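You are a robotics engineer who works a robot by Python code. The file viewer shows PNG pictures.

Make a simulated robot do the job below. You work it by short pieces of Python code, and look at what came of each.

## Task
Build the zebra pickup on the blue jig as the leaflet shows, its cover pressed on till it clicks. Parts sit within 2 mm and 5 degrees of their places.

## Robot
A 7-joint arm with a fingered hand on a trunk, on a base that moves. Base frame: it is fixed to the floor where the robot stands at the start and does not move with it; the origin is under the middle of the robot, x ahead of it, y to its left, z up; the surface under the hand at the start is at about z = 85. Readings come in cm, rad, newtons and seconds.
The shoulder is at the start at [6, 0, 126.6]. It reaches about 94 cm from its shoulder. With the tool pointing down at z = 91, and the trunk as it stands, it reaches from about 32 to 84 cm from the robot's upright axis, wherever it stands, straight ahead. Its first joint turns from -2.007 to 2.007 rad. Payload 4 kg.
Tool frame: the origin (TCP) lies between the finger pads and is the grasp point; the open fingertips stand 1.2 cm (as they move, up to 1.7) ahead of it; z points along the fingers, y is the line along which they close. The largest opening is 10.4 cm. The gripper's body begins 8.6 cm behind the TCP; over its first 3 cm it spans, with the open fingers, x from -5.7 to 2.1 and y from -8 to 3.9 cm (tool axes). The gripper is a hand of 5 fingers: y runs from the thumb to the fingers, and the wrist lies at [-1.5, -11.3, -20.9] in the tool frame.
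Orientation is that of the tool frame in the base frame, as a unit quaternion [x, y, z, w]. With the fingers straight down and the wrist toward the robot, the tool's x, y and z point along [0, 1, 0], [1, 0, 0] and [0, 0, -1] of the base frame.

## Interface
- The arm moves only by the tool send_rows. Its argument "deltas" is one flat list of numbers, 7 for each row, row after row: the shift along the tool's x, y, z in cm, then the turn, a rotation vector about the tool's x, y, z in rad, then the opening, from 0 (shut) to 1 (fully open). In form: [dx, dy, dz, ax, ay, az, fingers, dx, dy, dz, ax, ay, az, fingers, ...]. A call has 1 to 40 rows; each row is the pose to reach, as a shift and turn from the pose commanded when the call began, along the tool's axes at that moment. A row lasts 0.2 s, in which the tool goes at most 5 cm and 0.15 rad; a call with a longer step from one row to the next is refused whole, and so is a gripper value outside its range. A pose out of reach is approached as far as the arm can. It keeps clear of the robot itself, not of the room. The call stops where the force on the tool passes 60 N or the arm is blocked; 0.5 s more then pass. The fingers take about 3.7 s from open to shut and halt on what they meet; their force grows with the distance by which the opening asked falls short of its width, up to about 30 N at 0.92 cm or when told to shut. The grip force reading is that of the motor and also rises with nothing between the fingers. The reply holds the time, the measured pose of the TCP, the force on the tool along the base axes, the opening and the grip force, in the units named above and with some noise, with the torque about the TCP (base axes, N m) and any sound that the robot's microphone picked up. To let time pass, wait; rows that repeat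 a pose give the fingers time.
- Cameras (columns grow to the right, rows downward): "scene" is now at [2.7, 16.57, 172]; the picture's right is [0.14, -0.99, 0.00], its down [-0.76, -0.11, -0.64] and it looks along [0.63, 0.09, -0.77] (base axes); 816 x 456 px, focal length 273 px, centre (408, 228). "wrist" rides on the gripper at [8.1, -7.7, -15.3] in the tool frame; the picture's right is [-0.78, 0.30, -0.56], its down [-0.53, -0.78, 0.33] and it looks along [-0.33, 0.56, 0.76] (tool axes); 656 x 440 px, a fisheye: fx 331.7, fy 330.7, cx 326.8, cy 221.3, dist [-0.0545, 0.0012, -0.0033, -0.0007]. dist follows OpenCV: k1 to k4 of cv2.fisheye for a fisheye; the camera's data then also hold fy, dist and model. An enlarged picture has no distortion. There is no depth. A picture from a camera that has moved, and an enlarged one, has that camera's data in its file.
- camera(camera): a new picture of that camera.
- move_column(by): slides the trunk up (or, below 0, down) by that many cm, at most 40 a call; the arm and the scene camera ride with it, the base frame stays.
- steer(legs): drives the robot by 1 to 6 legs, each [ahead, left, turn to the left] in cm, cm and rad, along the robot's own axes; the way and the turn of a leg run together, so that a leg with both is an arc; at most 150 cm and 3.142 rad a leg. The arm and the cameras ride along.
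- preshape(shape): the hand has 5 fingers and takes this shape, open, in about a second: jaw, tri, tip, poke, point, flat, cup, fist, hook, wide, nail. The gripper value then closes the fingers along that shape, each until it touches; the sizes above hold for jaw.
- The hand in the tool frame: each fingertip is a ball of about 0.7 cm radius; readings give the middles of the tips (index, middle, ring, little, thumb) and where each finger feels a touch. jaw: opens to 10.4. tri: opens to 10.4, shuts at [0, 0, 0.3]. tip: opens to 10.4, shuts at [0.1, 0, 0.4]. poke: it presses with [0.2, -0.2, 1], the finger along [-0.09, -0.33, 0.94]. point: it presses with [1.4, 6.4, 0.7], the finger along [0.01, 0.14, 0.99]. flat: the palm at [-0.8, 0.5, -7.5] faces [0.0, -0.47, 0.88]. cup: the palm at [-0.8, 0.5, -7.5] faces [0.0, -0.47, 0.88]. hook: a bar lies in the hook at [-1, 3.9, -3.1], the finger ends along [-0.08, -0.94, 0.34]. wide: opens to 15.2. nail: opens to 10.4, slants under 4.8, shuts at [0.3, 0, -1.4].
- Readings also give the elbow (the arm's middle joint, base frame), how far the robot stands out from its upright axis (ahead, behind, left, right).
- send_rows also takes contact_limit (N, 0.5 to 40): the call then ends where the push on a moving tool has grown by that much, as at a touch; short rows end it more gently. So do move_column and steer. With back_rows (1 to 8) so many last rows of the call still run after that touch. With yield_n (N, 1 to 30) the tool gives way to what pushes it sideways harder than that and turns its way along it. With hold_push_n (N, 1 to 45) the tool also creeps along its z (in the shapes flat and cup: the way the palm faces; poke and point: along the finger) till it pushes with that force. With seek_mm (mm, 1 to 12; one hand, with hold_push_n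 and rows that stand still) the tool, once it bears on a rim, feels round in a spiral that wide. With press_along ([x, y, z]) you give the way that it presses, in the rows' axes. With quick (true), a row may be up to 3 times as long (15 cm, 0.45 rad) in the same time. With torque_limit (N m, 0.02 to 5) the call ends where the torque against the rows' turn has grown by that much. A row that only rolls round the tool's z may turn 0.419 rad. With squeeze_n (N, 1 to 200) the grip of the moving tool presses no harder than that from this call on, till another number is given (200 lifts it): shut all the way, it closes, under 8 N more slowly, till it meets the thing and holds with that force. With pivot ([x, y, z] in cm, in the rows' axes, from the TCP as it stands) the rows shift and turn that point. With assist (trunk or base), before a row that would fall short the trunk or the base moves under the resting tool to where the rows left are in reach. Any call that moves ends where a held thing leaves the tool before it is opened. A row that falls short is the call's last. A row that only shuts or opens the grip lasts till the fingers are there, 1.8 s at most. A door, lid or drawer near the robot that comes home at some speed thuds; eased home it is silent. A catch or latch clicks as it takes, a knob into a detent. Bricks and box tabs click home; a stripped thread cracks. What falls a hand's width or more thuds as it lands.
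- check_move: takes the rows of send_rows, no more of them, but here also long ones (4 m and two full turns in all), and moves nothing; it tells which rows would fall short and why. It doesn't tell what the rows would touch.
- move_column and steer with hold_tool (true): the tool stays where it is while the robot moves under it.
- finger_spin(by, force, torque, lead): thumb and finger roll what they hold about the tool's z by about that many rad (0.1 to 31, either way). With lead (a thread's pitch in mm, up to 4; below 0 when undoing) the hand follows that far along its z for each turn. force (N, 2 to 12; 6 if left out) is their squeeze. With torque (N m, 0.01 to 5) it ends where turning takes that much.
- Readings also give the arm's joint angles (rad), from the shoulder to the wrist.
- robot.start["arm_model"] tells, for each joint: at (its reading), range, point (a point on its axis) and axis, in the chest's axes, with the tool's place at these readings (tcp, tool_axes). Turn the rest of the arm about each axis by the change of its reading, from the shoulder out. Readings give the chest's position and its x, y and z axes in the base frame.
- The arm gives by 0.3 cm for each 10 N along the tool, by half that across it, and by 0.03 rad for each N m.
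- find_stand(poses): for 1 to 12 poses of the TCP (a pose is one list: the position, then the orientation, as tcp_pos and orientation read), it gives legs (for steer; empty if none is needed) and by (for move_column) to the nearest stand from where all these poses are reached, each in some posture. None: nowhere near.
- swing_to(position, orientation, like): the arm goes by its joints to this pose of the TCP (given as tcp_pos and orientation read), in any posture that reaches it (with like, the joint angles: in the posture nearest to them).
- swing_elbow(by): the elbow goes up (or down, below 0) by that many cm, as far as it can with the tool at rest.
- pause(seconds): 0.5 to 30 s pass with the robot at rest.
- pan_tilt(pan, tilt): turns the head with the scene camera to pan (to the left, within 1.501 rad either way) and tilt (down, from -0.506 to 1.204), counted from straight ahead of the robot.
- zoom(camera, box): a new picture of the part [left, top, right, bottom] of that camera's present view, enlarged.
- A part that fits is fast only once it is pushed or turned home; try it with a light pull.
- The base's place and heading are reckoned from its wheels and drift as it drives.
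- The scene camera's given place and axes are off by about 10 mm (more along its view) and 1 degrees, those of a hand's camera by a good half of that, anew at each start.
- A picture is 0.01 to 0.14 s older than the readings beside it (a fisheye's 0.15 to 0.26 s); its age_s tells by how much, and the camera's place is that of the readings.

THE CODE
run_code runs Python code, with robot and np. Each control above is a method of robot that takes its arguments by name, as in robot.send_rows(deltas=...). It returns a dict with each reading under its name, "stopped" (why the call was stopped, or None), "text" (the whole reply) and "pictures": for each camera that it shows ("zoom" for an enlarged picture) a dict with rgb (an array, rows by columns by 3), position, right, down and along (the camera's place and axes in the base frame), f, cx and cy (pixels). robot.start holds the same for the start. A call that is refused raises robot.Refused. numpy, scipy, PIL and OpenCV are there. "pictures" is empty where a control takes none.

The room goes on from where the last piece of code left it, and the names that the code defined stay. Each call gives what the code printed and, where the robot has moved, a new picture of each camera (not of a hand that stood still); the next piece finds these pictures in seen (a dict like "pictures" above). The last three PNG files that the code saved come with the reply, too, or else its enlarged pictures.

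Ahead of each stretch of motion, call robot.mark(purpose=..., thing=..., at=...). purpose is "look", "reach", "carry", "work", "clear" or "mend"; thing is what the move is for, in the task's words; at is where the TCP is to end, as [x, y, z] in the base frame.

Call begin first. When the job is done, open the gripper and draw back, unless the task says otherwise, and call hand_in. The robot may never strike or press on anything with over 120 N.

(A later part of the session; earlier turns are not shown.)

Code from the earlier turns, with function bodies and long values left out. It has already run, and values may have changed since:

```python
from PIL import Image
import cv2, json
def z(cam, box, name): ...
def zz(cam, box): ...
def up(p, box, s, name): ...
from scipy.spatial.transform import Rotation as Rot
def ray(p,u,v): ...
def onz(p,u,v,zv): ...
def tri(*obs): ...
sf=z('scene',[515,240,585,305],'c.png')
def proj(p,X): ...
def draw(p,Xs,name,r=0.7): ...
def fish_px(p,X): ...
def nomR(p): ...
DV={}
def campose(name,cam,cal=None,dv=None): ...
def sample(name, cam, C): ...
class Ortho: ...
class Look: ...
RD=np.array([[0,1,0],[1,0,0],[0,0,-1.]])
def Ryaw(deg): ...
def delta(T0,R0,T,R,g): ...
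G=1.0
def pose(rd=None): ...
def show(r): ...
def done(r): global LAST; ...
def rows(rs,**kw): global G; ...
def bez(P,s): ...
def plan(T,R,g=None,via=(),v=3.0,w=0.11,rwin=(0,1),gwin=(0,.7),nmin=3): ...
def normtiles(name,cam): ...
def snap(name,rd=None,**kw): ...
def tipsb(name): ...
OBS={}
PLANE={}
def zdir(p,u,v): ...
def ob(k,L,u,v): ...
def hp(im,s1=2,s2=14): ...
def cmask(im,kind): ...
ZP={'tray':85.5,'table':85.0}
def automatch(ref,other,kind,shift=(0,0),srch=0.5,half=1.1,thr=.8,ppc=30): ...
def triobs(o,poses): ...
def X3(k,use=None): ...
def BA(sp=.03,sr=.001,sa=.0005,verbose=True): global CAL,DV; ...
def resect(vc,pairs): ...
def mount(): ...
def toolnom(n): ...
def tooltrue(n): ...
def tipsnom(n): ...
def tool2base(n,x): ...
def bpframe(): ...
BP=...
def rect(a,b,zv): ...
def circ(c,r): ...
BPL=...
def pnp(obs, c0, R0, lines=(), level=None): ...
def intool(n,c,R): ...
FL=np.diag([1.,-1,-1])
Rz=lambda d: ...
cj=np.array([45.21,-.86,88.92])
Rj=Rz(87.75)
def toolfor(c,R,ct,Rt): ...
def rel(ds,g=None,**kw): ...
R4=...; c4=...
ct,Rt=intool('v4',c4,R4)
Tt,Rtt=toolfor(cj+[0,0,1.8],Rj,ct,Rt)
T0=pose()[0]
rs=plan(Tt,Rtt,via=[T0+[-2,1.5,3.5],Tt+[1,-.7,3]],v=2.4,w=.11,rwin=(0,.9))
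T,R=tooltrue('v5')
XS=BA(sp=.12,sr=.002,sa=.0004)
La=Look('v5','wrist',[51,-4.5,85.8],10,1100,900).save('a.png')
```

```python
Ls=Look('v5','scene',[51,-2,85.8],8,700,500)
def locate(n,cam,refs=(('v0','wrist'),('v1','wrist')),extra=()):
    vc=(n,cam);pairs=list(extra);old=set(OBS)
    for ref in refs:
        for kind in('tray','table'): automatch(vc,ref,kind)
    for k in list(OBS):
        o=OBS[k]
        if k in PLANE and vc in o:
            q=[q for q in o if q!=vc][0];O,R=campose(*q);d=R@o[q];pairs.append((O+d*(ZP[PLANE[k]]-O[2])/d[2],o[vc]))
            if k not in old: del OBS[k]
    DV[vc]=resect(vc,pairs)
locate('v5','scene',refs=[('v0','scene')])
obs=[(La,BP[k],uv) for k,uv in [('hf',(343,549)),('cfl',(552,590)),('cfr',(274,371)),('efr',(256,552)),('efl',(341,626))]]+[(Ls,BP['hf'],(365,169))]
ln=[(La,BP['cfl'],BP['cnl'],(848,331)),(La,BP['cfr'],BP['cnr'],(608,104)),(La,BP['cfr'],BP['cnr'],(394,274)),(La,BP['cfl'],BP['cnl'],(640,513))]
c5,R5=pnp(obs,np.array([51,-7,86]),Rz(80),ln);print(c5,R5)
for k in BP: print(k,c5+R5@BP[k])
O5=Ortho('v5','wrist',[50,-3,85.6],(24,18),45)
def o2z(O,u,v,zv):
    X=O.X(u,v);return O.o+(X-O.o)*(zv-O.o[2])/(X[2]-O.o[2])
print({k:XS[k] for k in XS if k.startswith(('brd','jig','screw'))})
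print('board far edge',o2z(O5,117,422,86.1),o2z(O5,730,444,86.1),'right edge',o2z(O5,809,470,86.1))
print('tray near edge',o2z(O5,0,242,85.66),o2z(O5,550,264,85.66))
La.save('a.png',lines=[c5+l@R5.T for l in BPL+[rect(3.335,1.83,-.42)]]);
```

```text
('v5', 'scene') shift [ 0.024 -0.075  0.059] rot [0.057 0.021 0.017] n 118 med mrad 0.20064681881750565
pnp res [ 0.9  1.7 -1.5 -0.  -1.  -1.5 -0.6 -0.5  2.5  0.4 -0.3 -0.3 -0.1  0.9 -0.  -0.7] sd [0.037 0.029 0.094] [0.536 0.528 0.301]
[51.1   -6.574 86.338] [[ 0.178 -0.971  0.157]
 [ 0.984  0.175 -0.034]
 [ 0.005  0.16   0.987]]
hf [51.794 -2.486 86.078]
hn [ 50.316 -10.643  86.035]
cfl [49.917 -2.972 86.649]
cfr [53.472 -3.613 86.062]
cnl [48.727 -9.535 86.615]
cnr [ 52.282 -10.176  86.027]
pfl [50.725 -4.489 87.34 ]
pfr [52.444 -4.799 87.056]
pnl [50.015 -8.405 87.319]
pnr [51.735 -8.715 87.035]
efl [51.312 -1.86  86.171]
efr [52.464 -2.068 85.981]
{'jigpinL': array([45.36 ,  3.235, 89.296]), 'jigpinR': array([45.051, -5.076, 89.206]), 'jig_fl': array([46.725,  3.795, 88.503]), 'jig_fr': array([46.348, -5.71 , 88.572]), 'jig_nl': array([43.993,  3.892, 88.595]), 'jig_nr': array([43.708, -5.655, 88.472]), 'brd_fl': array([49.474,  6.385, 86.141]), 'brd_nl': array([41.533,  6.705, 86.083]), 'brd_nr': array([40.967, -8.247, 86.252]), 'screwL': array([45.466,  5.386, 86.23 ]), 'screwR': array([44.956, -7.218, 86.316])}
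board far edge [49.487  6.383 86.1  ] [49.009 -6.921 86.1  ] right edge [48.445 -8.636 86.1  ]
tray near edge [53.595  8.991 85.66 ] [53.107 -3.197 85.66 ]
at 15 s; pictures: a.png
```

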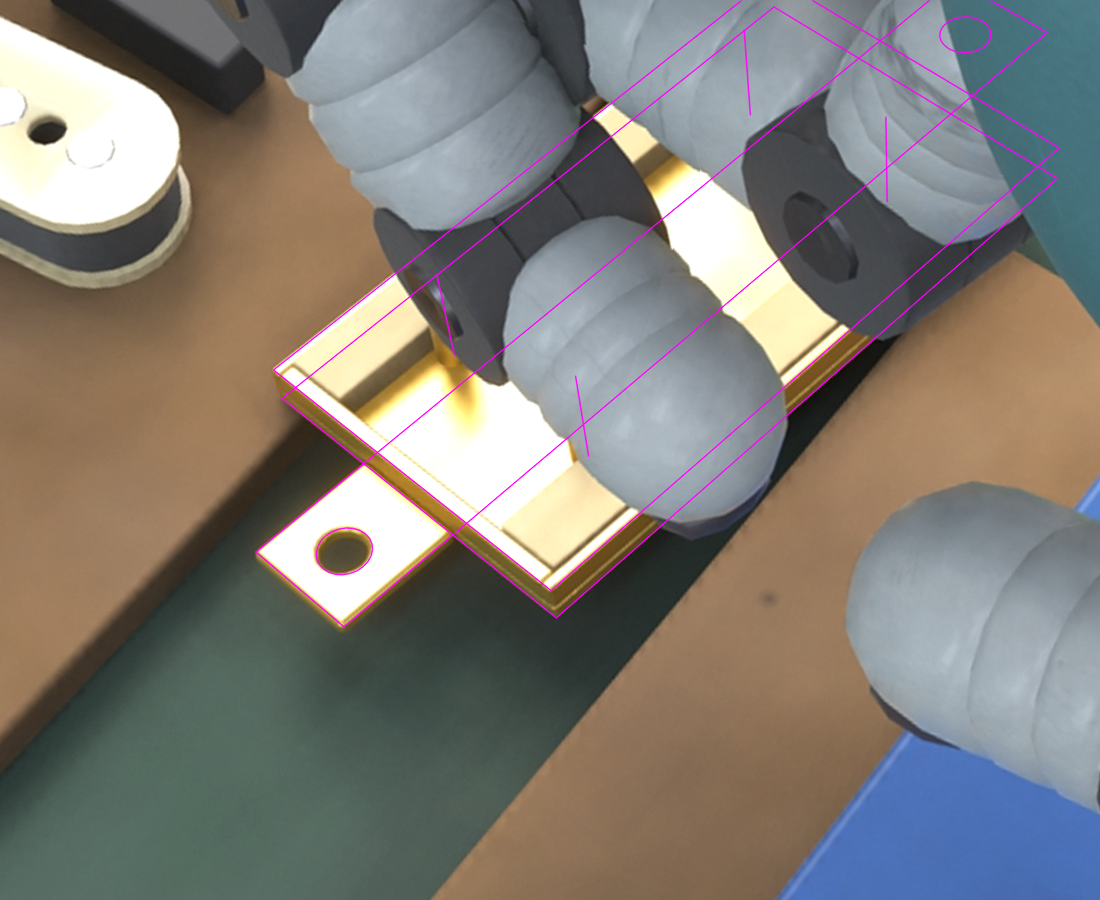

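```python
def ontoolx(L,u,v,xv):
    T,R=tooltrue(L.name);o,Rc=campose(L.name,L.cam);o=R.T@(o-T);d=R.T@Rc@L.dir(u,v);return o+d*(xv-o[0])/d[0]
b=ontoolx(La,678,415,.27);print('ball',b)
print('nail mid',ontoolx(La,729,511,.27)-b,'corner',ontoolx(La,690,540,.62)-b,ontoolx(La,768,482,-.08)-b,'side',ontoolx(La,657,522,.62)-b)
for xx in(.9,1.0,1.1):print('dip',ontoolx(La,432,300,xx)-b)
def gam(im,g=.55): return (255*(im/255.)**g).astype(np.uint8)
ims=[gam(Look(n,'wrist',tipsb(n)[i],2.6,400,400).rgb) for n,i in[('v0',4),('v1',4),('v5',4),('v0',0),('v1',0),('v5',0)]]
Image.fromarray(np.vstack([np.hstack(ims[:3]),np.hstack(ims[3:])])).save('a.png')
Image.fromarray(gam(sf['rgb'])).crop((295,315,415,435)).resize((720,720),Image.BICUBIC).save('b.png')
```

```text
ball [ 0.27   1.067 -1.282]
nail mid [ 0.    -0.454  0.626] corner [ 0.35  -0.441  0.616] [-0.35  -0.473  0.626] side [ 0.35  -0.128  0.717]
dip [ 0.63   1.655 -0.342]
dip [ 0.73   1.513 -0.542]
dip [ 0.83   1.371 -0.743]
at 15 s; pictures: a.png, b.png
```

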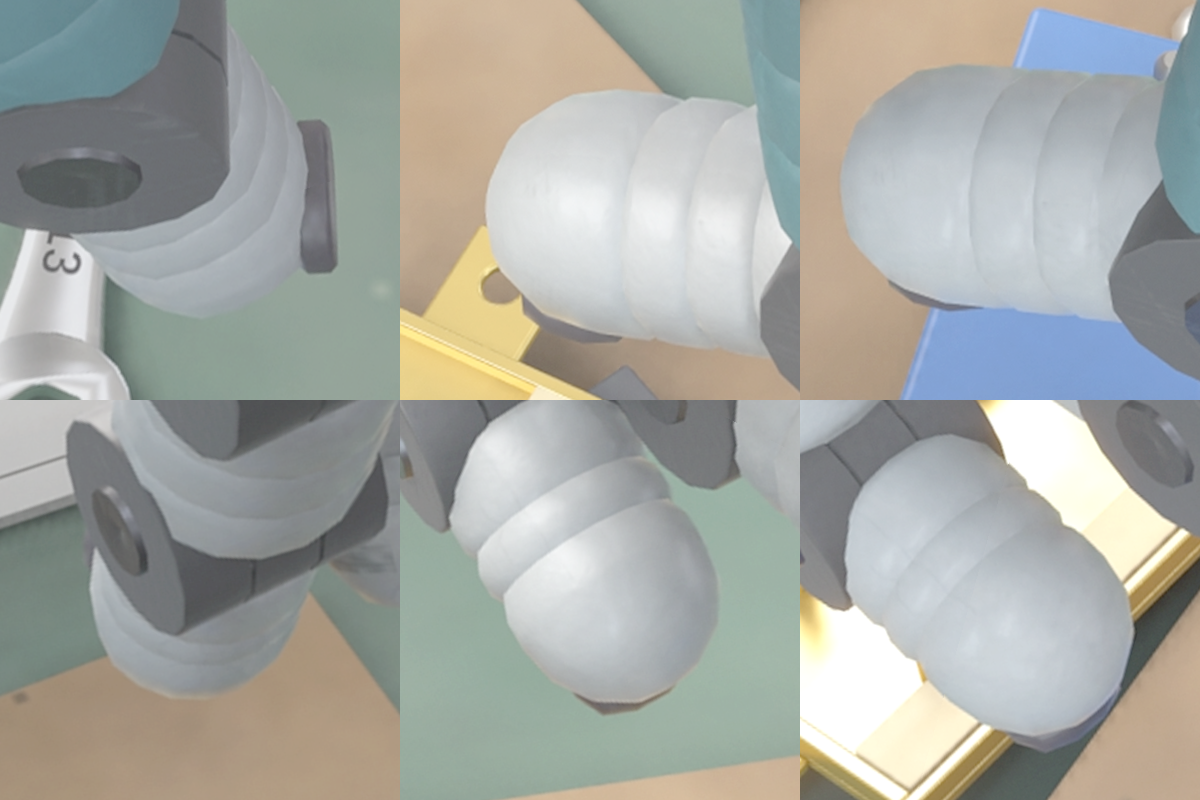

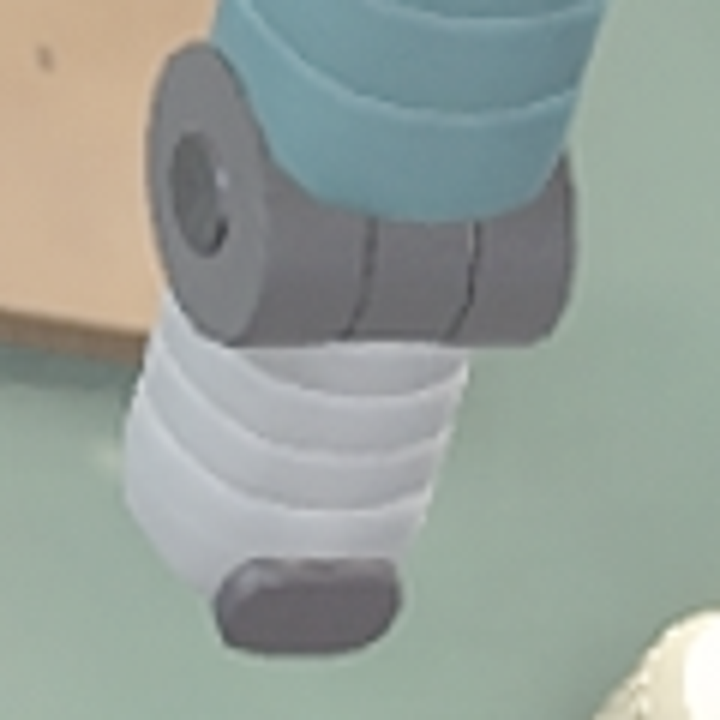

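```python
Rg=R5@Rot.from_euler('x',-2.5,degrees=True).as_matrix()@FL
Tg=c5-Rg@np.array([0,-.05,.75])
robot.mark(purpose='mend',thing='baseplate',at=Tg.round(2).tolist())
done(robot.preshape(shape='tri'));G=1.0
pre=Tg-Rg[:,2]*1.6
rs=plan(pre,Rg,g=.45,via=[pre+[0,0,2.2]],nmin=10,gwin=(0,.9))
rows(rs,squeeze_n=200)
snap('v6',scene=False);locate('v6','wrist',refs=(('v0','wrist'),('v5','wrist')))
print('tips in plate',(tipsb('v6')-c5)@R5,tipsb('v6'))
La=Look('v6','wrist',c5,11,1100,900).save('a.png',list(tipsb('v6')),lines=[c5+l@R5.T for l in BPL])
```

```text
stopped: None | t 16.1 tcp [47.11 -2.25 90.86] rpy [  2.282   7.477 -11.24 ] F [-0.4, 0.4, 0.5] tq [0.03, 0.01, -0.04] open 9.72 ff 0.0
   fingertips: [[0.78, 5.69, 0.26], [-0.97, 5.48, 0.46], [-2.45, -0.71, -5.49], [-3.61, -0.71, -6.18], [0.14, -5.69, 0.21]]
   joint angles: [-0.255, 0.97, -0.367, 2.096, -0.419, -0.445, 0.761]
   elbow: [34.07, 7.16, 146.07]
   robot x, y, heading: [-0.45, -0.21, -0.001]
stopped: None | t 18.7 tcp [51.49 -6.74 88.7 ] rpy [ -0.03    6.749 -10.156] F [0.3, -0.3, 0.5] tq [-0.01, 0.0, 0.0] open 4.34 ff 0.0
   fingertips: [[0.8, 2.89, 0.44], [-0.91, 2.78, 0.26], [-2.47, -0.67, -5.57], [-3.72, -0.81, -6.21], [0.07, -2.75, 0.29]]
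   joint angles: [-0.12, 1.056, -0.34, 1.918, -0.529, -0.391, 0.75]
   elbow: [36.07, 3.56, 143.92]
   joints allow a turn about the tool's z of: [3.491, -5.934]
   robot x, y, heading: [-0.45, -0.21, -0.001]
('v6', 'wrist') shift [-0.179 -0.011 -0.013] rot [-0.024  0.036 -0.038] n 146 med mrad 0.6341561343864268
tips in plate [[ 0.801 -3.004  2.066]
 [-0.908 -2.888  2.253]
 [-2.435  0.796  7.947]
 [-3.681  0.961  8.589]
 [ 0.064  2.637  1.99 ]] [[ 54.485  -6.382  87.9  ]
 [ 54.097  -8.049  88.094]
 [ 51.139  -9.097  94.297]
 [ 50.858 -10.316  94.95 ]
 [ 48.862  -6.116  88.725]]
at 19 s; pictures: scene, wrist, a.png
```

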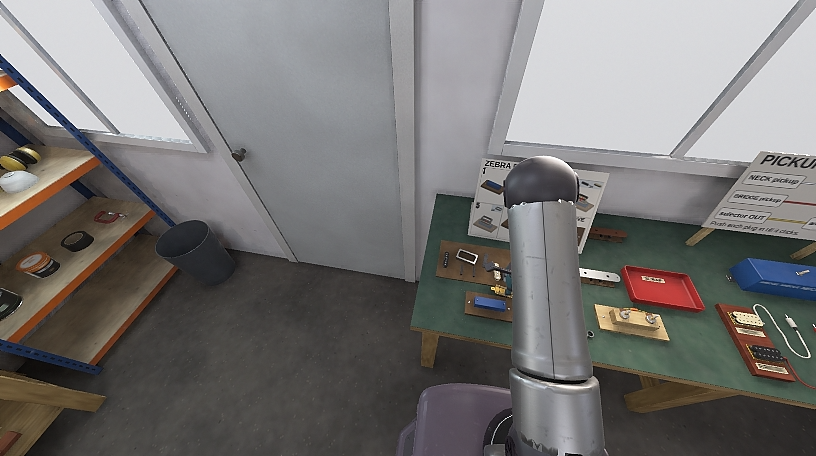

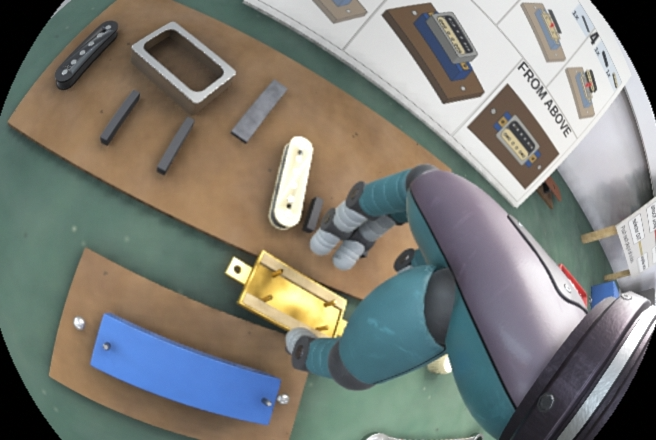

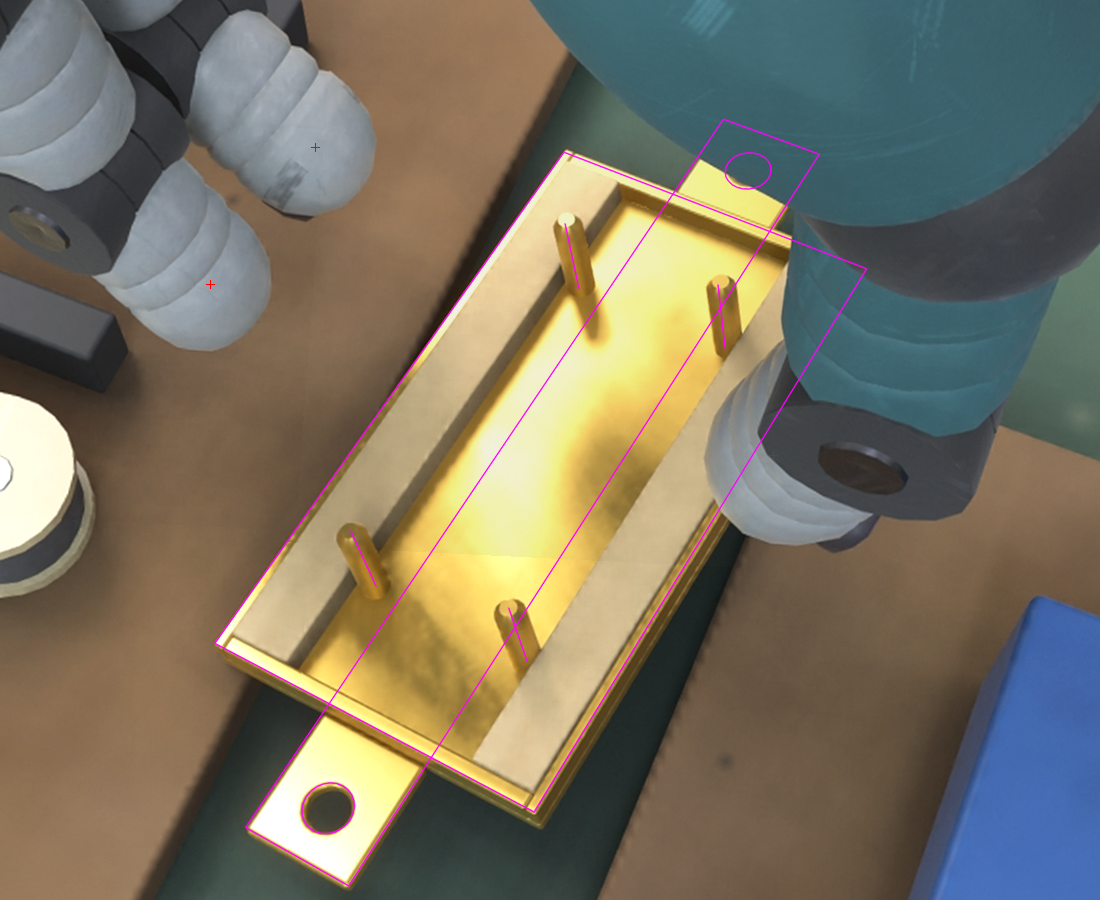

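```python
obs6=[(La,BP[k],uv) for k,uv in [('hf',(328,809)),('cfl',(537,812)),('cfr',(215,644)),('cnr',(566,150)),('efr',(246,827)),('efl',(349,886)),('pfl',(511,607)),('pfr',(351,530)),('pnl',(722,281)),('pnr',(567,219))]]
L6=La
for kind in('tray','table'): print(automatch(('v6','wrist'),('v1','wrist'),kind),automatch(('v6','wrist'),('v0','wrist'),kind),automatch(('v6','wrist'),('v5','wrist'),kind))
XS=BA(sp=.12,sr=.002,sa=.0004)
c5,R5=pnp(obs6+obs[:5],c5,R5);print(c5,R5)
J6=Look('v6','wrist',[45.2,-.9,88.5],11.5,1400,600,upv=(1,0,0)).save('a.png')
J0=Look('v0','wrist',[45.2,-.9,88.5],11.5,1400,600,upv=(1,0,0)).save('b.png')
J1=Look('v1','wrist',[45.2,2.5,88.5],5,600,500,upv=(1,0,0)).save('c.png')
```

```text
27 40 41
6 37 41
wrist [ 0.547 -0.383  0.782] [ 0.505 -0.378  0.107] sd [0.034 0.059 0.112] [0.132 0.075 0.178]
scene [-0.579 -0.63   1.22 ] [ 0.345 -1.546  0.023] {'tray': 85.67712769509097, 'table': 85.07063975628309} [0.102 0.104]
('v0', 'scene') [0.007 0.007 0.001] [ 0.012 -0.002  0.01 ] n 243 med mrad 0.23
('v0', 'wrist') [ 0.013 -0.071 -0.002] [-0.015 -0.027 -0.003] n 545 med mrad 0.20
('v1', 'wrist') [ 0.155  0.022 -0.06 ] [ 0.047 -0.011 -0.091] n 268 med mrad 0.20
('v2', 'wrist') [-0.04  -0.024  0.121] [ 0.013 -0.001  0.063] n 70 med mrad 0.22
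('v4', 'wrist') [-0.057  0.058 -0.106] [ 0.007 -0.044 -0.007] n 97 med mrad 0.24
('v5', 'wrist') [0.082 0.068 0.019] [-0.001 -0.048  0.048] n 246 med mrad 0.26
('v6', 'wrist') [-0.137 -0.014 -0.01 ] [-0.009  0.054 -0.027] n 192 med mrad 0.20
tips [0.087 0.057 0.065 0.061 0.038 0.119 0.052 0.163]
pnp res [ 0.9 -0.2 -1.5  0.5  0.5 -0.5  0.5 -0.8  0.1  1.4  0.5  1.  -1.   0.3  0.4  0.3 -1.2  0.7  0.1  1.7  1.2  1.  -1.  -1.4 -0.6 -2.4 -0.5 -1.   2.6
 -0.1] sd [0.008 0.01  0.026] [0.205 0.313 0.095]
[51.092 -6.53  86.459] [[ 0.18  -0.97   0.165]
 [ 0.984  0.177 -0.031]
 [ 0.001  0.168  0.986]]
at 19 s; pictures: a.png, b.png, c.png
```

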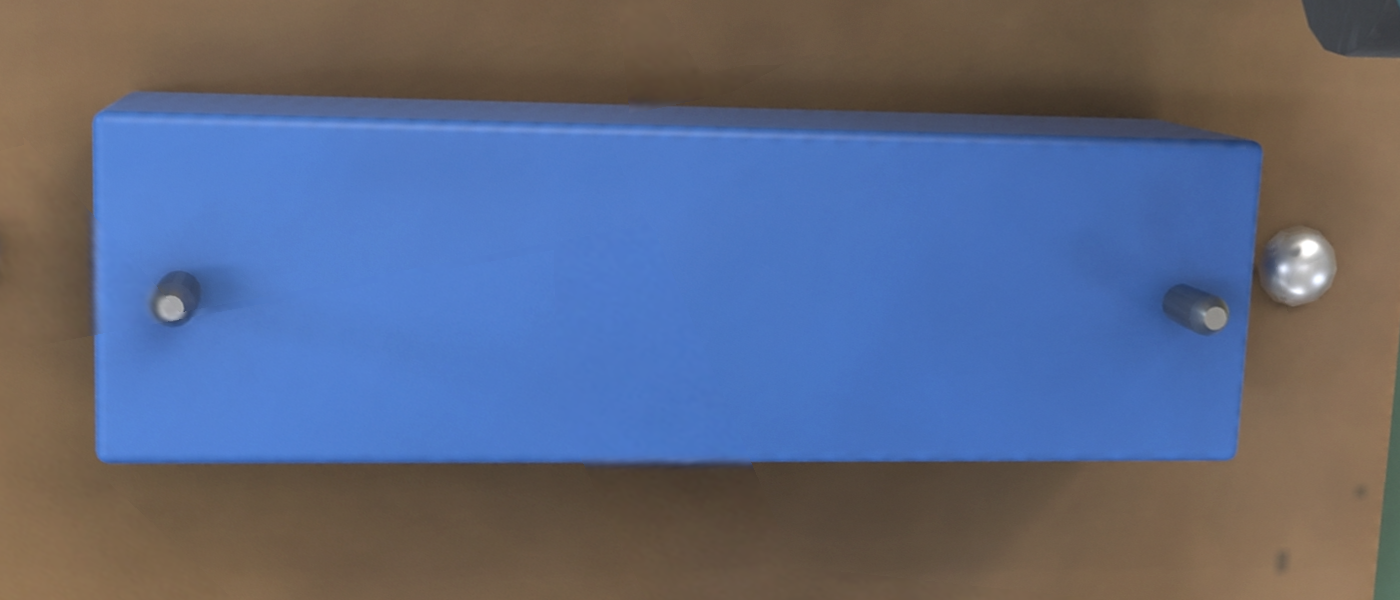

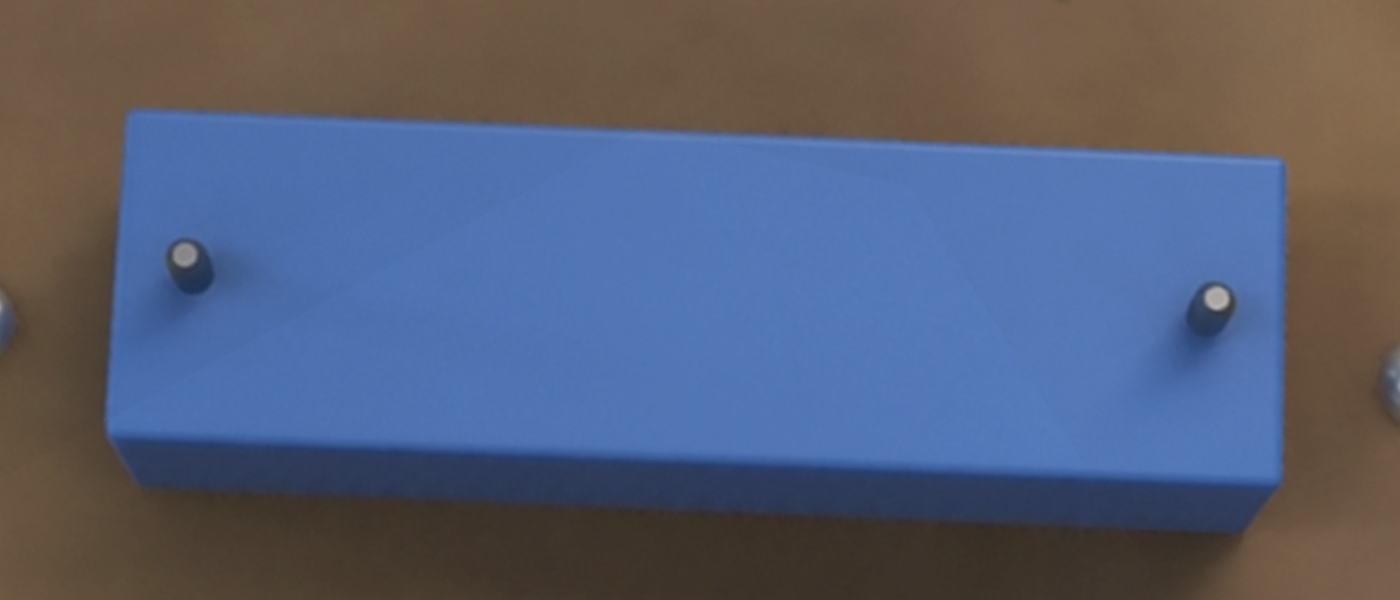

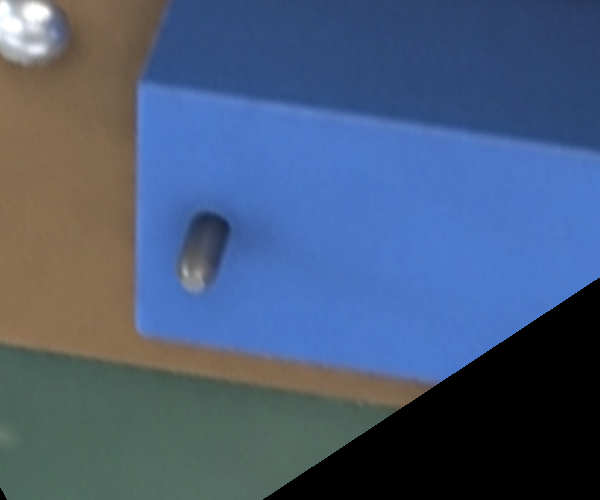

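```python
for k,a,b,c in [('jigpinL',(170.5,307.5),(184.5,254.5),(193,281)),('jigpinR',(1215,318),(1217,299),None),('jig_fl',(94,114),(128,109),(138,82)),('jig_fr',(1262,143),(1285,158),None),('jig_nl',(96,463),(105,435),(136,334)),('jig_nr',(1237,460),(1283,483),None),
  ('jigbaseL',(179,294),(193,274),(209,229)),('jigbaseR',(1183,305),(1208,316),None)]:
    ob(k,J6,*a);ob(k,J0,*b)
    if c: ob(k,J1,*c)
XS=BA(sp=.12,sr=.002,sa=.0004,verbose=False)
for k in XS:
    if k.startswith(('jig','brd')): print(k,XS[k])
d=XS['jigpinL']-XS['jigpinR'];print(np.linalg.norm(d),np.degrees(np.arctan2(d[1],d[0])),ZP)
c_,R_=bpframe()
for k in XS:
    if k.startswith('bp'): print(k,(XS[k]-c_)@R_)
c5,R5=pnp(obs6+obs[:5],c5,R5);print(c5)
Rg=R5@Rz(18.5)@RD
Tg=c5+R5@[0,0,-.22]-Rg@np.array([.1,0,.3])
T0,R0=pose();print(Tg,Rot.from_matrix(Rg@RD.T).as_euler('xyz',degrees=True))
pre=Tg+R5[:,2]*1.7
rs=plan(pre,Rg,g=.77,via=[T0+[0,0,2],pre+[0,0,3]],w=.14,rwin=(0,.95));print(len(rs))
print(robot.check_move(deltas=[float(x) for r in rs for x in r])['text'])
print(c5+R5@[4.6,1.54,-.22],c5+R5@[-4.6,-1.54,-.22])
```

```text
jigpinL [45.395  3.249 89.273]
jigpinR [45.06  -5.055 89.25 ]
jig_fl [46.775  3.828 88.499]
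jig_fr [46.409 -5.746 88.497]
jig_nl [44.043  3.941 88.558]
jig_nr [43.67  -5.62  88.578]
brd_fl [49.504  6.406 86.161]
brd_nl [41.563  6.729 86.102]
brd_nr [40.992 -8.222 86.279]
jigbaseL [45.382  3.25  88.596]
jigbaseR [45.055 -5.058 88.588]
8.309981866330162 87.69461491489513 {'tray': 85.68199236247213, 'table': 85.07539378149356}
bp_hole_far [ 4.152 -0.017 -0.287]
bp_hole_near [-4.143  0.004 -0.279]
bp_c_fl [3.34  1.855 0.015]
bp_c_fr [ 3.334 -1.855 -0.015]
bp_c_nl [-3.329  1.816 -0.015]
bp_c_nr [-3.345 -1.816  0.015]
bp_p_fl [2.006 0.904 0.877]
bp_p_fr [ 1.996 -0.876  0.864]
bp_p_nl [-1.983  0.926  0.849]
bp_p_nr [-1.987 -0.861  0.852]
bp_e_fl [ 4.678  0.596 -0.287]
bp_e_fr [ 4.674 -0.591 -0.292]
pnp res [ 0.9 -0.2 -1.5  0.5  0.4 -0.5  0.5 -0.8  0.1  1.4  0.4  1.  -1.1  0.4  0.4  0.3 -1.2  0.7  0.1  1.8  1.2  0.9 -0.9 -1.4 -0.6 -2.4 -0.4 -1.   2.7
 -0.2] sd [0.008 0.01  0.026] [0.205 0.313 0.095]
[51.093 -6.528 86.464]
[51.204 -6.516 86.527] [ 9.168 -3.122 97.895]
22
every row is in reach
fingertips at the last pose, as now bent (base frame): [[50.2, -3.6, 88.1], [51.9, -3.5, 87.9], [54.9, -6.9, 93.3], [56.1, -6.8, 93.7], [51.6, -9.0, 87.7]]
[50.391 -1.724 86.511] [ 51.723 -11.319  85.983]
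at 19 s; pictures: scene, wrist
```

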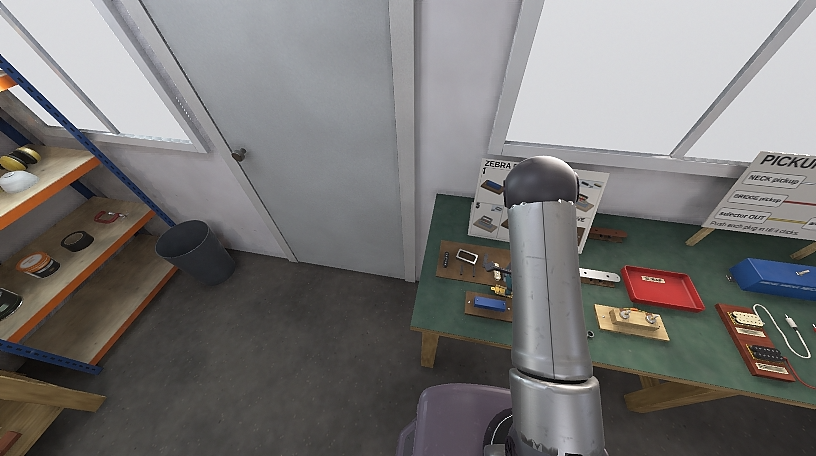

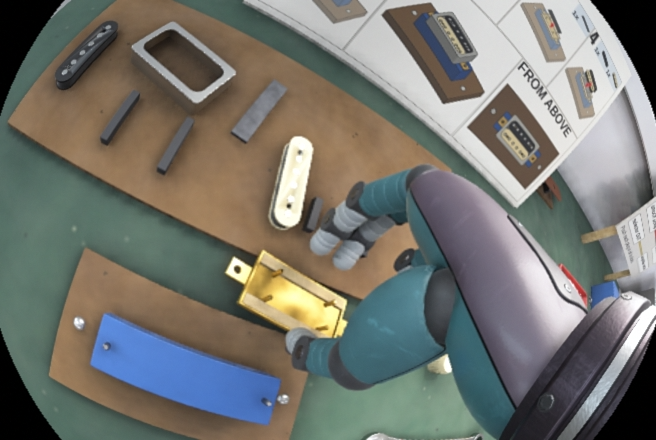

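```python
robot.mark(purpose='mend',thing='baseplate',at=Tg.round(2).tolist())
hi=Tg+R5[:,2]*3.2
rows(plan(hi,Rg,g=.77,via=[T0+[0,0,1.5]],w=.14,rwin=(0,1),gwin=(.35,1)))
done(robot.preshape(shape='tip'));G=1.0
pre=Tg+R5[:,2]*1.2
rows(plan(pre,Rg,g=.78,nmin=7,gwin=(0,.6)))
snap('v7');locate('v7','wrist',refs=(('v0','wrist'),('v6','wrist')))
print('tips in plate',(tipsb('v7')-c5)@R5,tipsb('v7'))
La=Look('v7','wrist',c5,13,1200,900).save('a.png',list(tipsb('v7')),lines=[c5+l@R5.T for l in BPL])
Lb=Look('v7','scene',c5,16,900,700).save('b.png',list(tipsb('v7')))
```

```text
stopped: None | t 23.3 tcp [51.42 -6.53 89.71] rpy [ 8.874 -3.046 98.05 ] F [-0.2, 0.6, 0.5] tq [-0.02, -0.03, -0.01] open 7.93 ff 0.0
   fingertips: [[0.9, 4.7, 0.41], [-0.9, 4.72, 0.43], [-2.41, -0.71, -5.52], [-3.7, -0.81, -6.1], [0.04, -4.86, 0.31]]
   joint angles: [0.173, 1.285, -0.279, 1.216, -2.29, -1.321, 0.649]
   elbow: [39.0, -5.93, 136.53]
   joints allow a turn about the tool's z of: [5.236, -4.014]
   robot x, y, heading: [-0.45, -0.21, -0.001]
stopped: None | t 24.2 tcp [51.46 -6.54 89.72] rpy [ 8.878 -3.037 97.935] F [0.1, -0.1, -1.3] tq [-0.03, -0.02, -0.02] open 9.63 ff 0.0
   fingertips: [[0.06, 5.69, 0.2], [-0.87, -0.44, -4.52], [-2.41, -0.71, -5.52], [-3.7, -0.81, -6.1], [-0.02, -5.96, 0.25]]
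   joint angles: [0.173, 1.285, -0.279, 1.216, -2.29, -1.321, 0.651]
   elbow: [39.0, -5.93, 136.53]
   robot x, y, heading: [-0.45, -0.21, -0.001]
stopped: None | t 27.1 tcp [51.48 -6.52 87.76] rpy [ 9.334 -3.067 97.921] F [0.3, -0.6, 0.2] tq [0.0, -0.02, -0.01] open 8.21 ff 0.1
   fingertips: [[0.03, 4.7, 0.43], [-0.92, -0.4, -4.74], [-2.49, -0.72, -5.55], [-3.61, -0.82, -6.23], [0.07, -4.86, 0.25]]
   joint angles: [0.173, 1.333, -0.278, 1.185, -2.283, -1.311, 0.649]
   elbow: [39.63, -5.82, 134.97]
   joints allow a turn about the tool's z of: [5.236, -4.014]
   robot x, y, heading: [-0.45, -0.21, -0.001]
('v7', 'wrist') shift [-0.032  0.063  0.046] rot [ 0.028 -0.123 -0.003] n 116 med mrad 0.8203099477546832
tips in plate [[ 4.65   1.32   0.821]
 [ 0.125 -1.201  5.998]
 [ 0.32  -2.792  6.806]
 [ 0.582 -3.887  7.485]
 [-4.43  -1.669  1.018]] [[ 50.785  -1.746  87.5  ]
 [ 53.271  -6.806  92.175]
 [ 54.983  -6.921  92.704]
 [ 56.204  -6.879  93.189]
 [ 52.083 -11.213  87.182]]
at 27 s; pictures: scene, wrist, a.png, b.png
```

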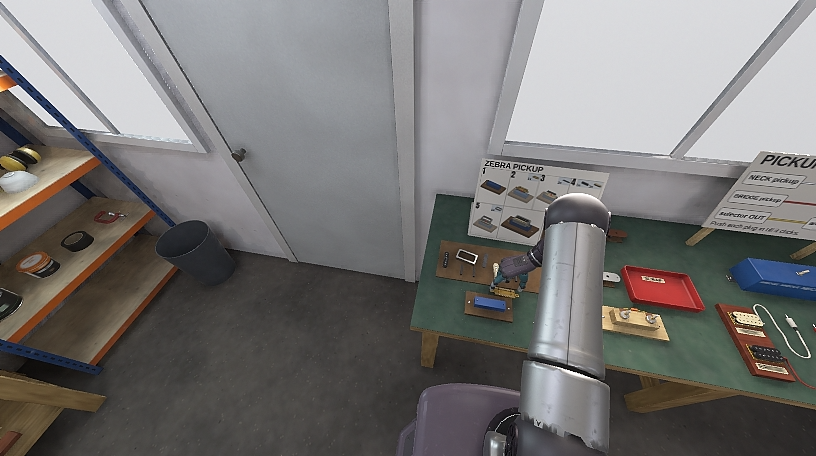

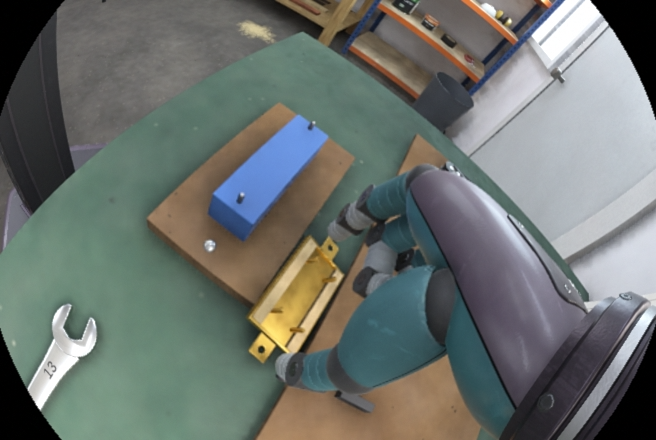

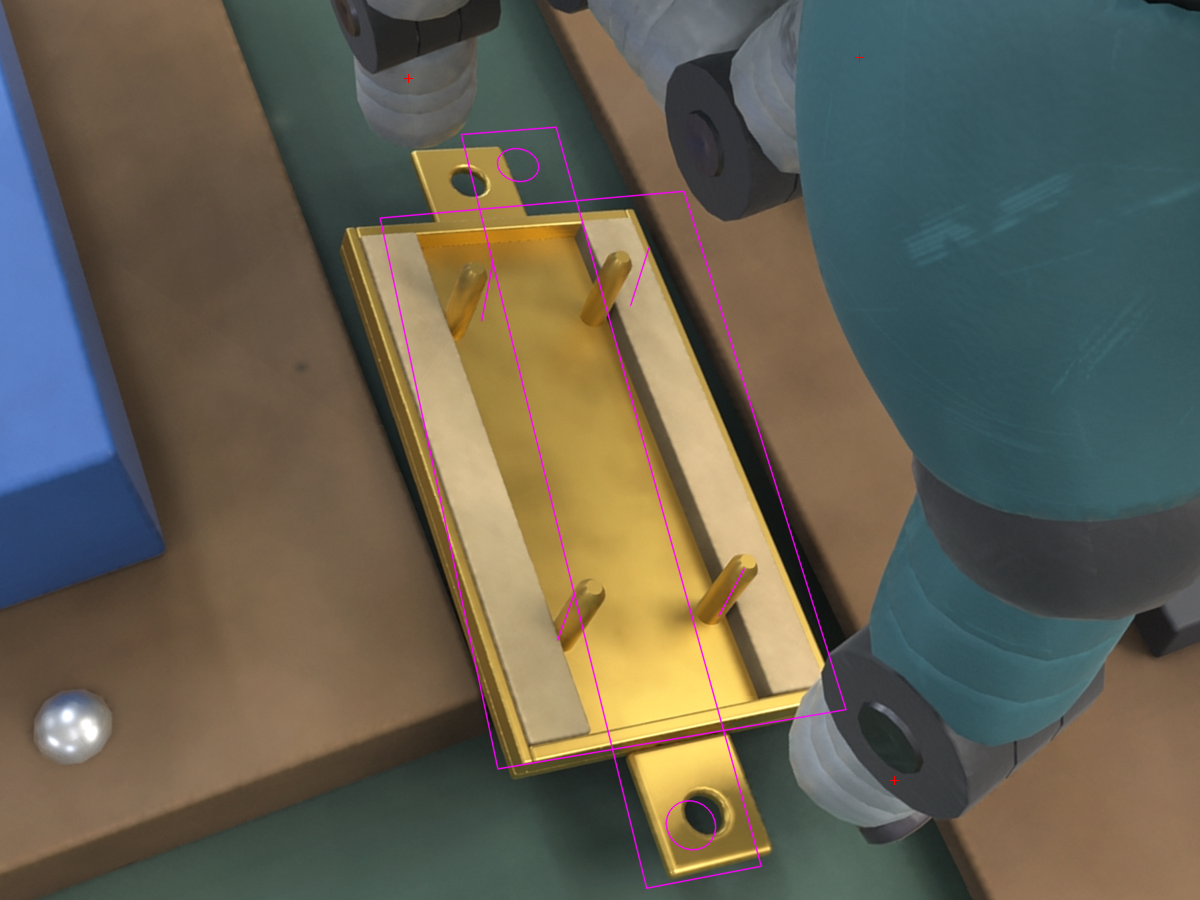

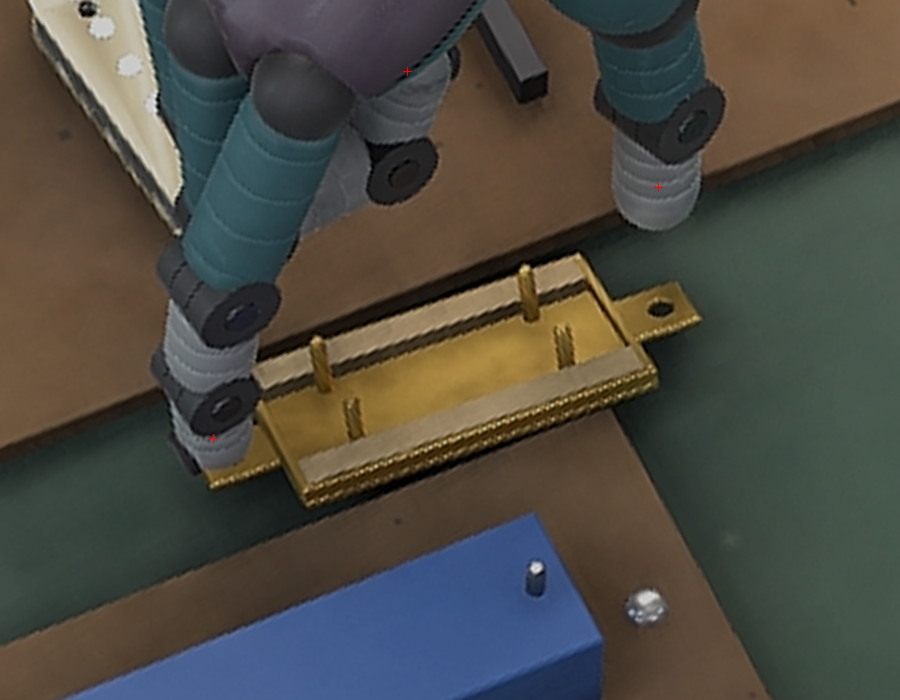

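```python
J7=Look('v7','wrist',[45.2,-.9,88.5],9,900,900).save('c.png',[XS[k] for k in XS if k.startswith('jig')])
for kind in('tray','table'): print(automatch(('v7','wrist'),('v0','wrist'),kind),automatch(('v7','wrist'),('v6','wrist'),kind),automatch(('v7','wrist'),('v1','wrist'),kind))
XS=BA(sp=.12,sr=.002,sa=.0004)
locate('v7','scene',refs=[('v0','scene')])
BP['enl']=(-4.675,.593,-.29);BP['enr']=(-4.675,-.593,-.29)
obs7=[(La,BP[k],uv) for k,uv in [('hf',(470.5,181)),('hn',(708,811)),('cfl',(345,229)),('cfr',(634,209)),('cnl',(520,763)),('efr',(500,146)),('efl',(411,151)),('enl',(673,873)),('enr',(773,850)),('pfl',(475,270)),('pfr',(620,258)),('pnl',(591,587)),('pnr',(746,562))]]
obs7s=[(Lb,BP[k],uv) for k,uv in [('hn',(660,307)),('cnr',(580,253)),('pnr',(526,268)),('pfr',(318,340))]]
c7,R7=pnp(obs7+obs7s,c5,R5);print(c7,R7)
for k in BP: print(k,c7+R7@BP[k],c7+R7@(np.array(BP[k])*[1,1,0]+[0,0,-.42]))
print('tips in plate',(tipsb('v7')-c7)@R7)
La.save('a.png',list(tipsb('v7')),lines=[c7+l@R7.T for l in BPL]);
```

```text
18 6 18
71 25 10
wrist [ 0.545 -0.38   0.8  ] [ 0.515 -0.375  0.082] sd [0.033 0.053 0.096] [0.116 0.073 0.162]
scene [-0.562 -0.579  1.227] [ 0.363 -1.555  0.001] {'tray': 85.65117910870318, 'table': 85.04416330490287} [0.092 0.093]
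('v0', 'scene') [0.006 0.007 0.   ] [ 0.012 -0.002  0.01 ] n 243 med mrad 0.23
('v0', 'wrist') [-0.006 -0.084 -0.015] [ 0.001 -0.051 -0.004] n 636 med mrad 0.22
('v1', 'wrist') [ 0.166  0.018 -0.063] [ 0.067 -0.03  -0.088] n 300 med mrad 0.21
('v2', 'wrist') [-0.022 -0.024  0.114] [ 0.022 -0.009  0.064] n 70 med mrad 0.21
('v4', 'wrist') [-0.04   0.057 -0.112] [ 0.017 -0.057 -0.008] n 97 med mrad 0.24
('v5', 'wrist') [0.081 0.06  0.012] [ 0.008 -0.053  0.049] n 246 med mrad 0.26
('v6', 'wrist') [-0.138 -0.022 -0.017] [ 0.005  0.047 -0.026] n 231 med mrad 0.22
('v7', 'wrist') [-0.014  0.039  0.042] [ 0.012 -0.083 -0.005] n 148 med mrad 0.33
tips [0.084 0.061 0.066 0.061 0.039 0.109 0.064 0.162]
('v7', 'scene') shift [-0.039 -0.127  0.037] rot [ 0.093 -0.016  0.03 ] n 165 med mrad 0.20951528772852007
pnp res [-1.3  0.5 -3.   1.2  1.8  0.3 -2.  -0.6  2.7  0.5  1.   0.2  0.3  0.1 -2.1  1.7  1.  -1.4  0.5 -0.   0.1 -0.4  0.4  0.2 -0.8 -1.2  0.5 -0.4 -0.6
 -2.  -1.2  0.4 -0.3 -0.6] sd [0.006 0.007 0.016] [0.156 0.324 0.074]
[50.99  -6.351 86.09 ] [[ 0.084 -0.945  0.315]
 [ 0.996  0.08  -0.026]
 [-0.001  0.316  0.949]]
hf [51.246 -2.214 85.817] [51.204 -2.21  85.689]
hn [ 50.553 -10.475  85.823] [ 50.511 -10.471  85.694]
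cfl [49.538 -2.883 86.666] [49.406 -2.872 86.268]
cfr [52.999 -3.174 85.51 ] [52.866 -3.163 85.112]
cnl [48.981 -9.529 86.671] [48.848 -9.518 86.272]
cnr [52.441 -9.82  85.514] [52.309 -9.809 85.116]
pfl [50.585 -4.32  87.186] [50.182 -4.287 85.972]
pfr [52.259 -4.461 86.627] [51.856 -4.427 85.413]
pnl [50.253 -8.286 87.189] [49.85  -8.253 85.974]
pnr [51.926 -8.427 86.63 ] [51.523 -8.394 85.415]
efl [50.729 -1.638 86.   ] [50.688 -1.635 85.876]
efr [51.85  -1.732 85.625] [51.809 -1.729 85.502]
enl [ 49.947 -10.955  86.005] [ 49.906 -10.952  85.882]
enr [ 51.068 -11.05   85.631] [ 51.027 -11.046  85.507]
tips in plate [[ 4.544  0.993  1.148]
 [-0.292 -0.286  6.498]
 [-0.264 -1.748  7.54 ]
 [-0.121 -2.746  8.383]
 [-4.782 -1.087  1.5  ]]
at 27 s; pictures: c.png, a.png
```

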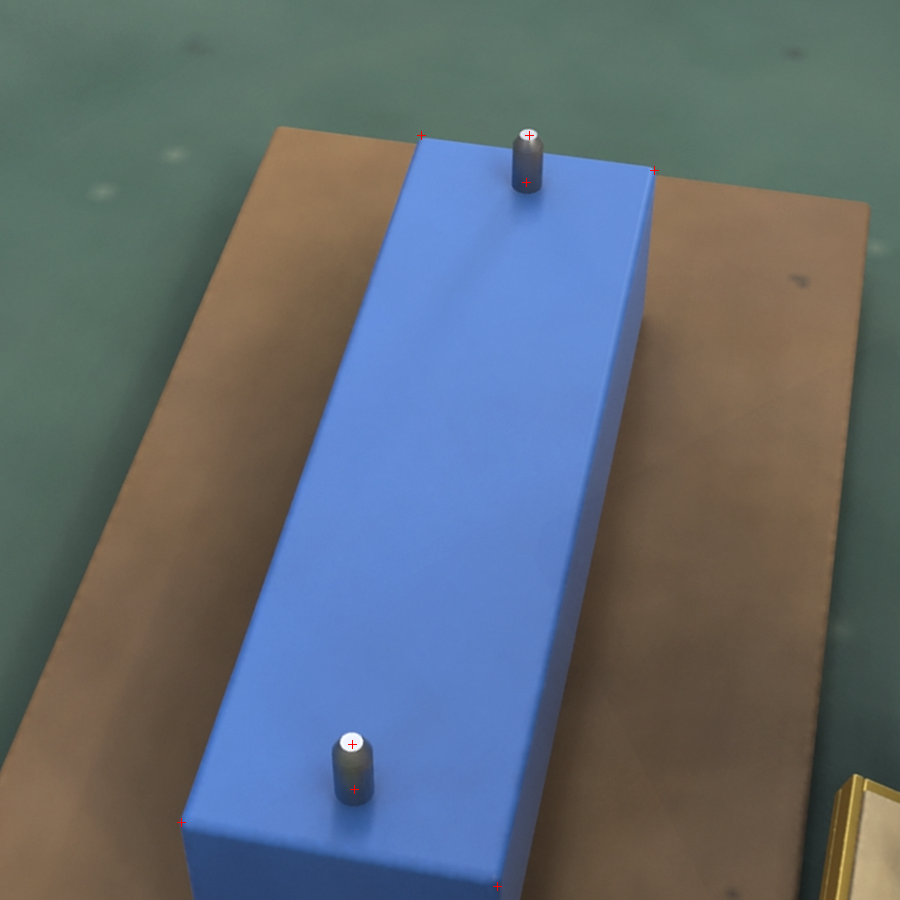

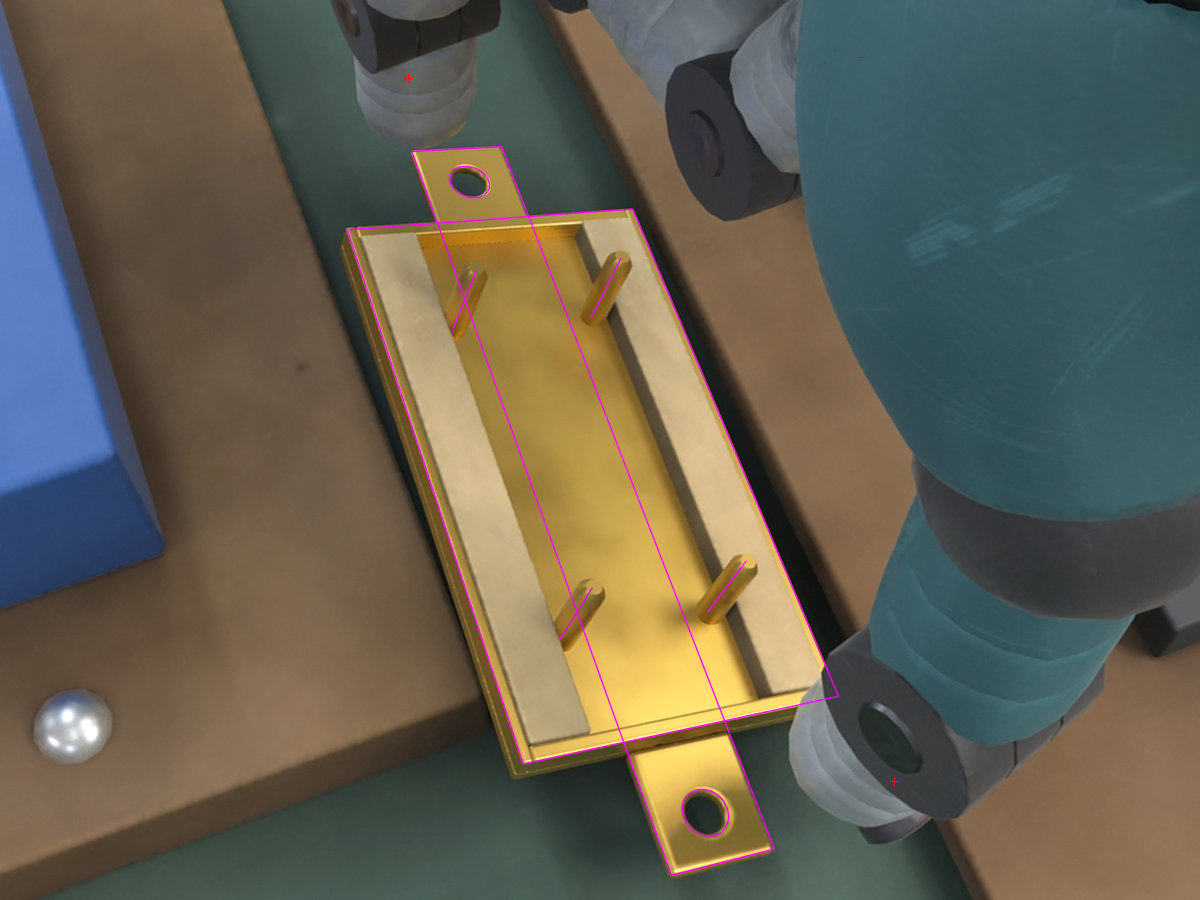

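```python
def ballview(n,cam,X,r=.72,span=3.6,sz=500):
    L=Look(n,cam,X,span,sz,sz);im=gam(L.rgb,.7);cv2.circle(im,(sz//2,sz//2),int(r*sz/span),(255,0,0),1);return L,im
tb=tipsb('v7');B=[ballview('v7',c,tb[i]) for c in('wrist','scene') for i in(0,4)]
Image.fromarray(np.vstack([np.hstack([B[0][1],B[1][1]]),np.hstack([B[2][1],B[3][1]])])).save('a.png')
B2=[ballview(n,'wrist',tipsb(n)[i]) for n in('v0','v6') for i in(0,4)]
Image.fromarray(np.vstack([np.hstack([B2[0][1],B2[1][1]]),np.hstack([B2[2][1],B2[3][1]])])).save('b.png')
```

```text
at 27 s; pictures: a.png, b.png
```

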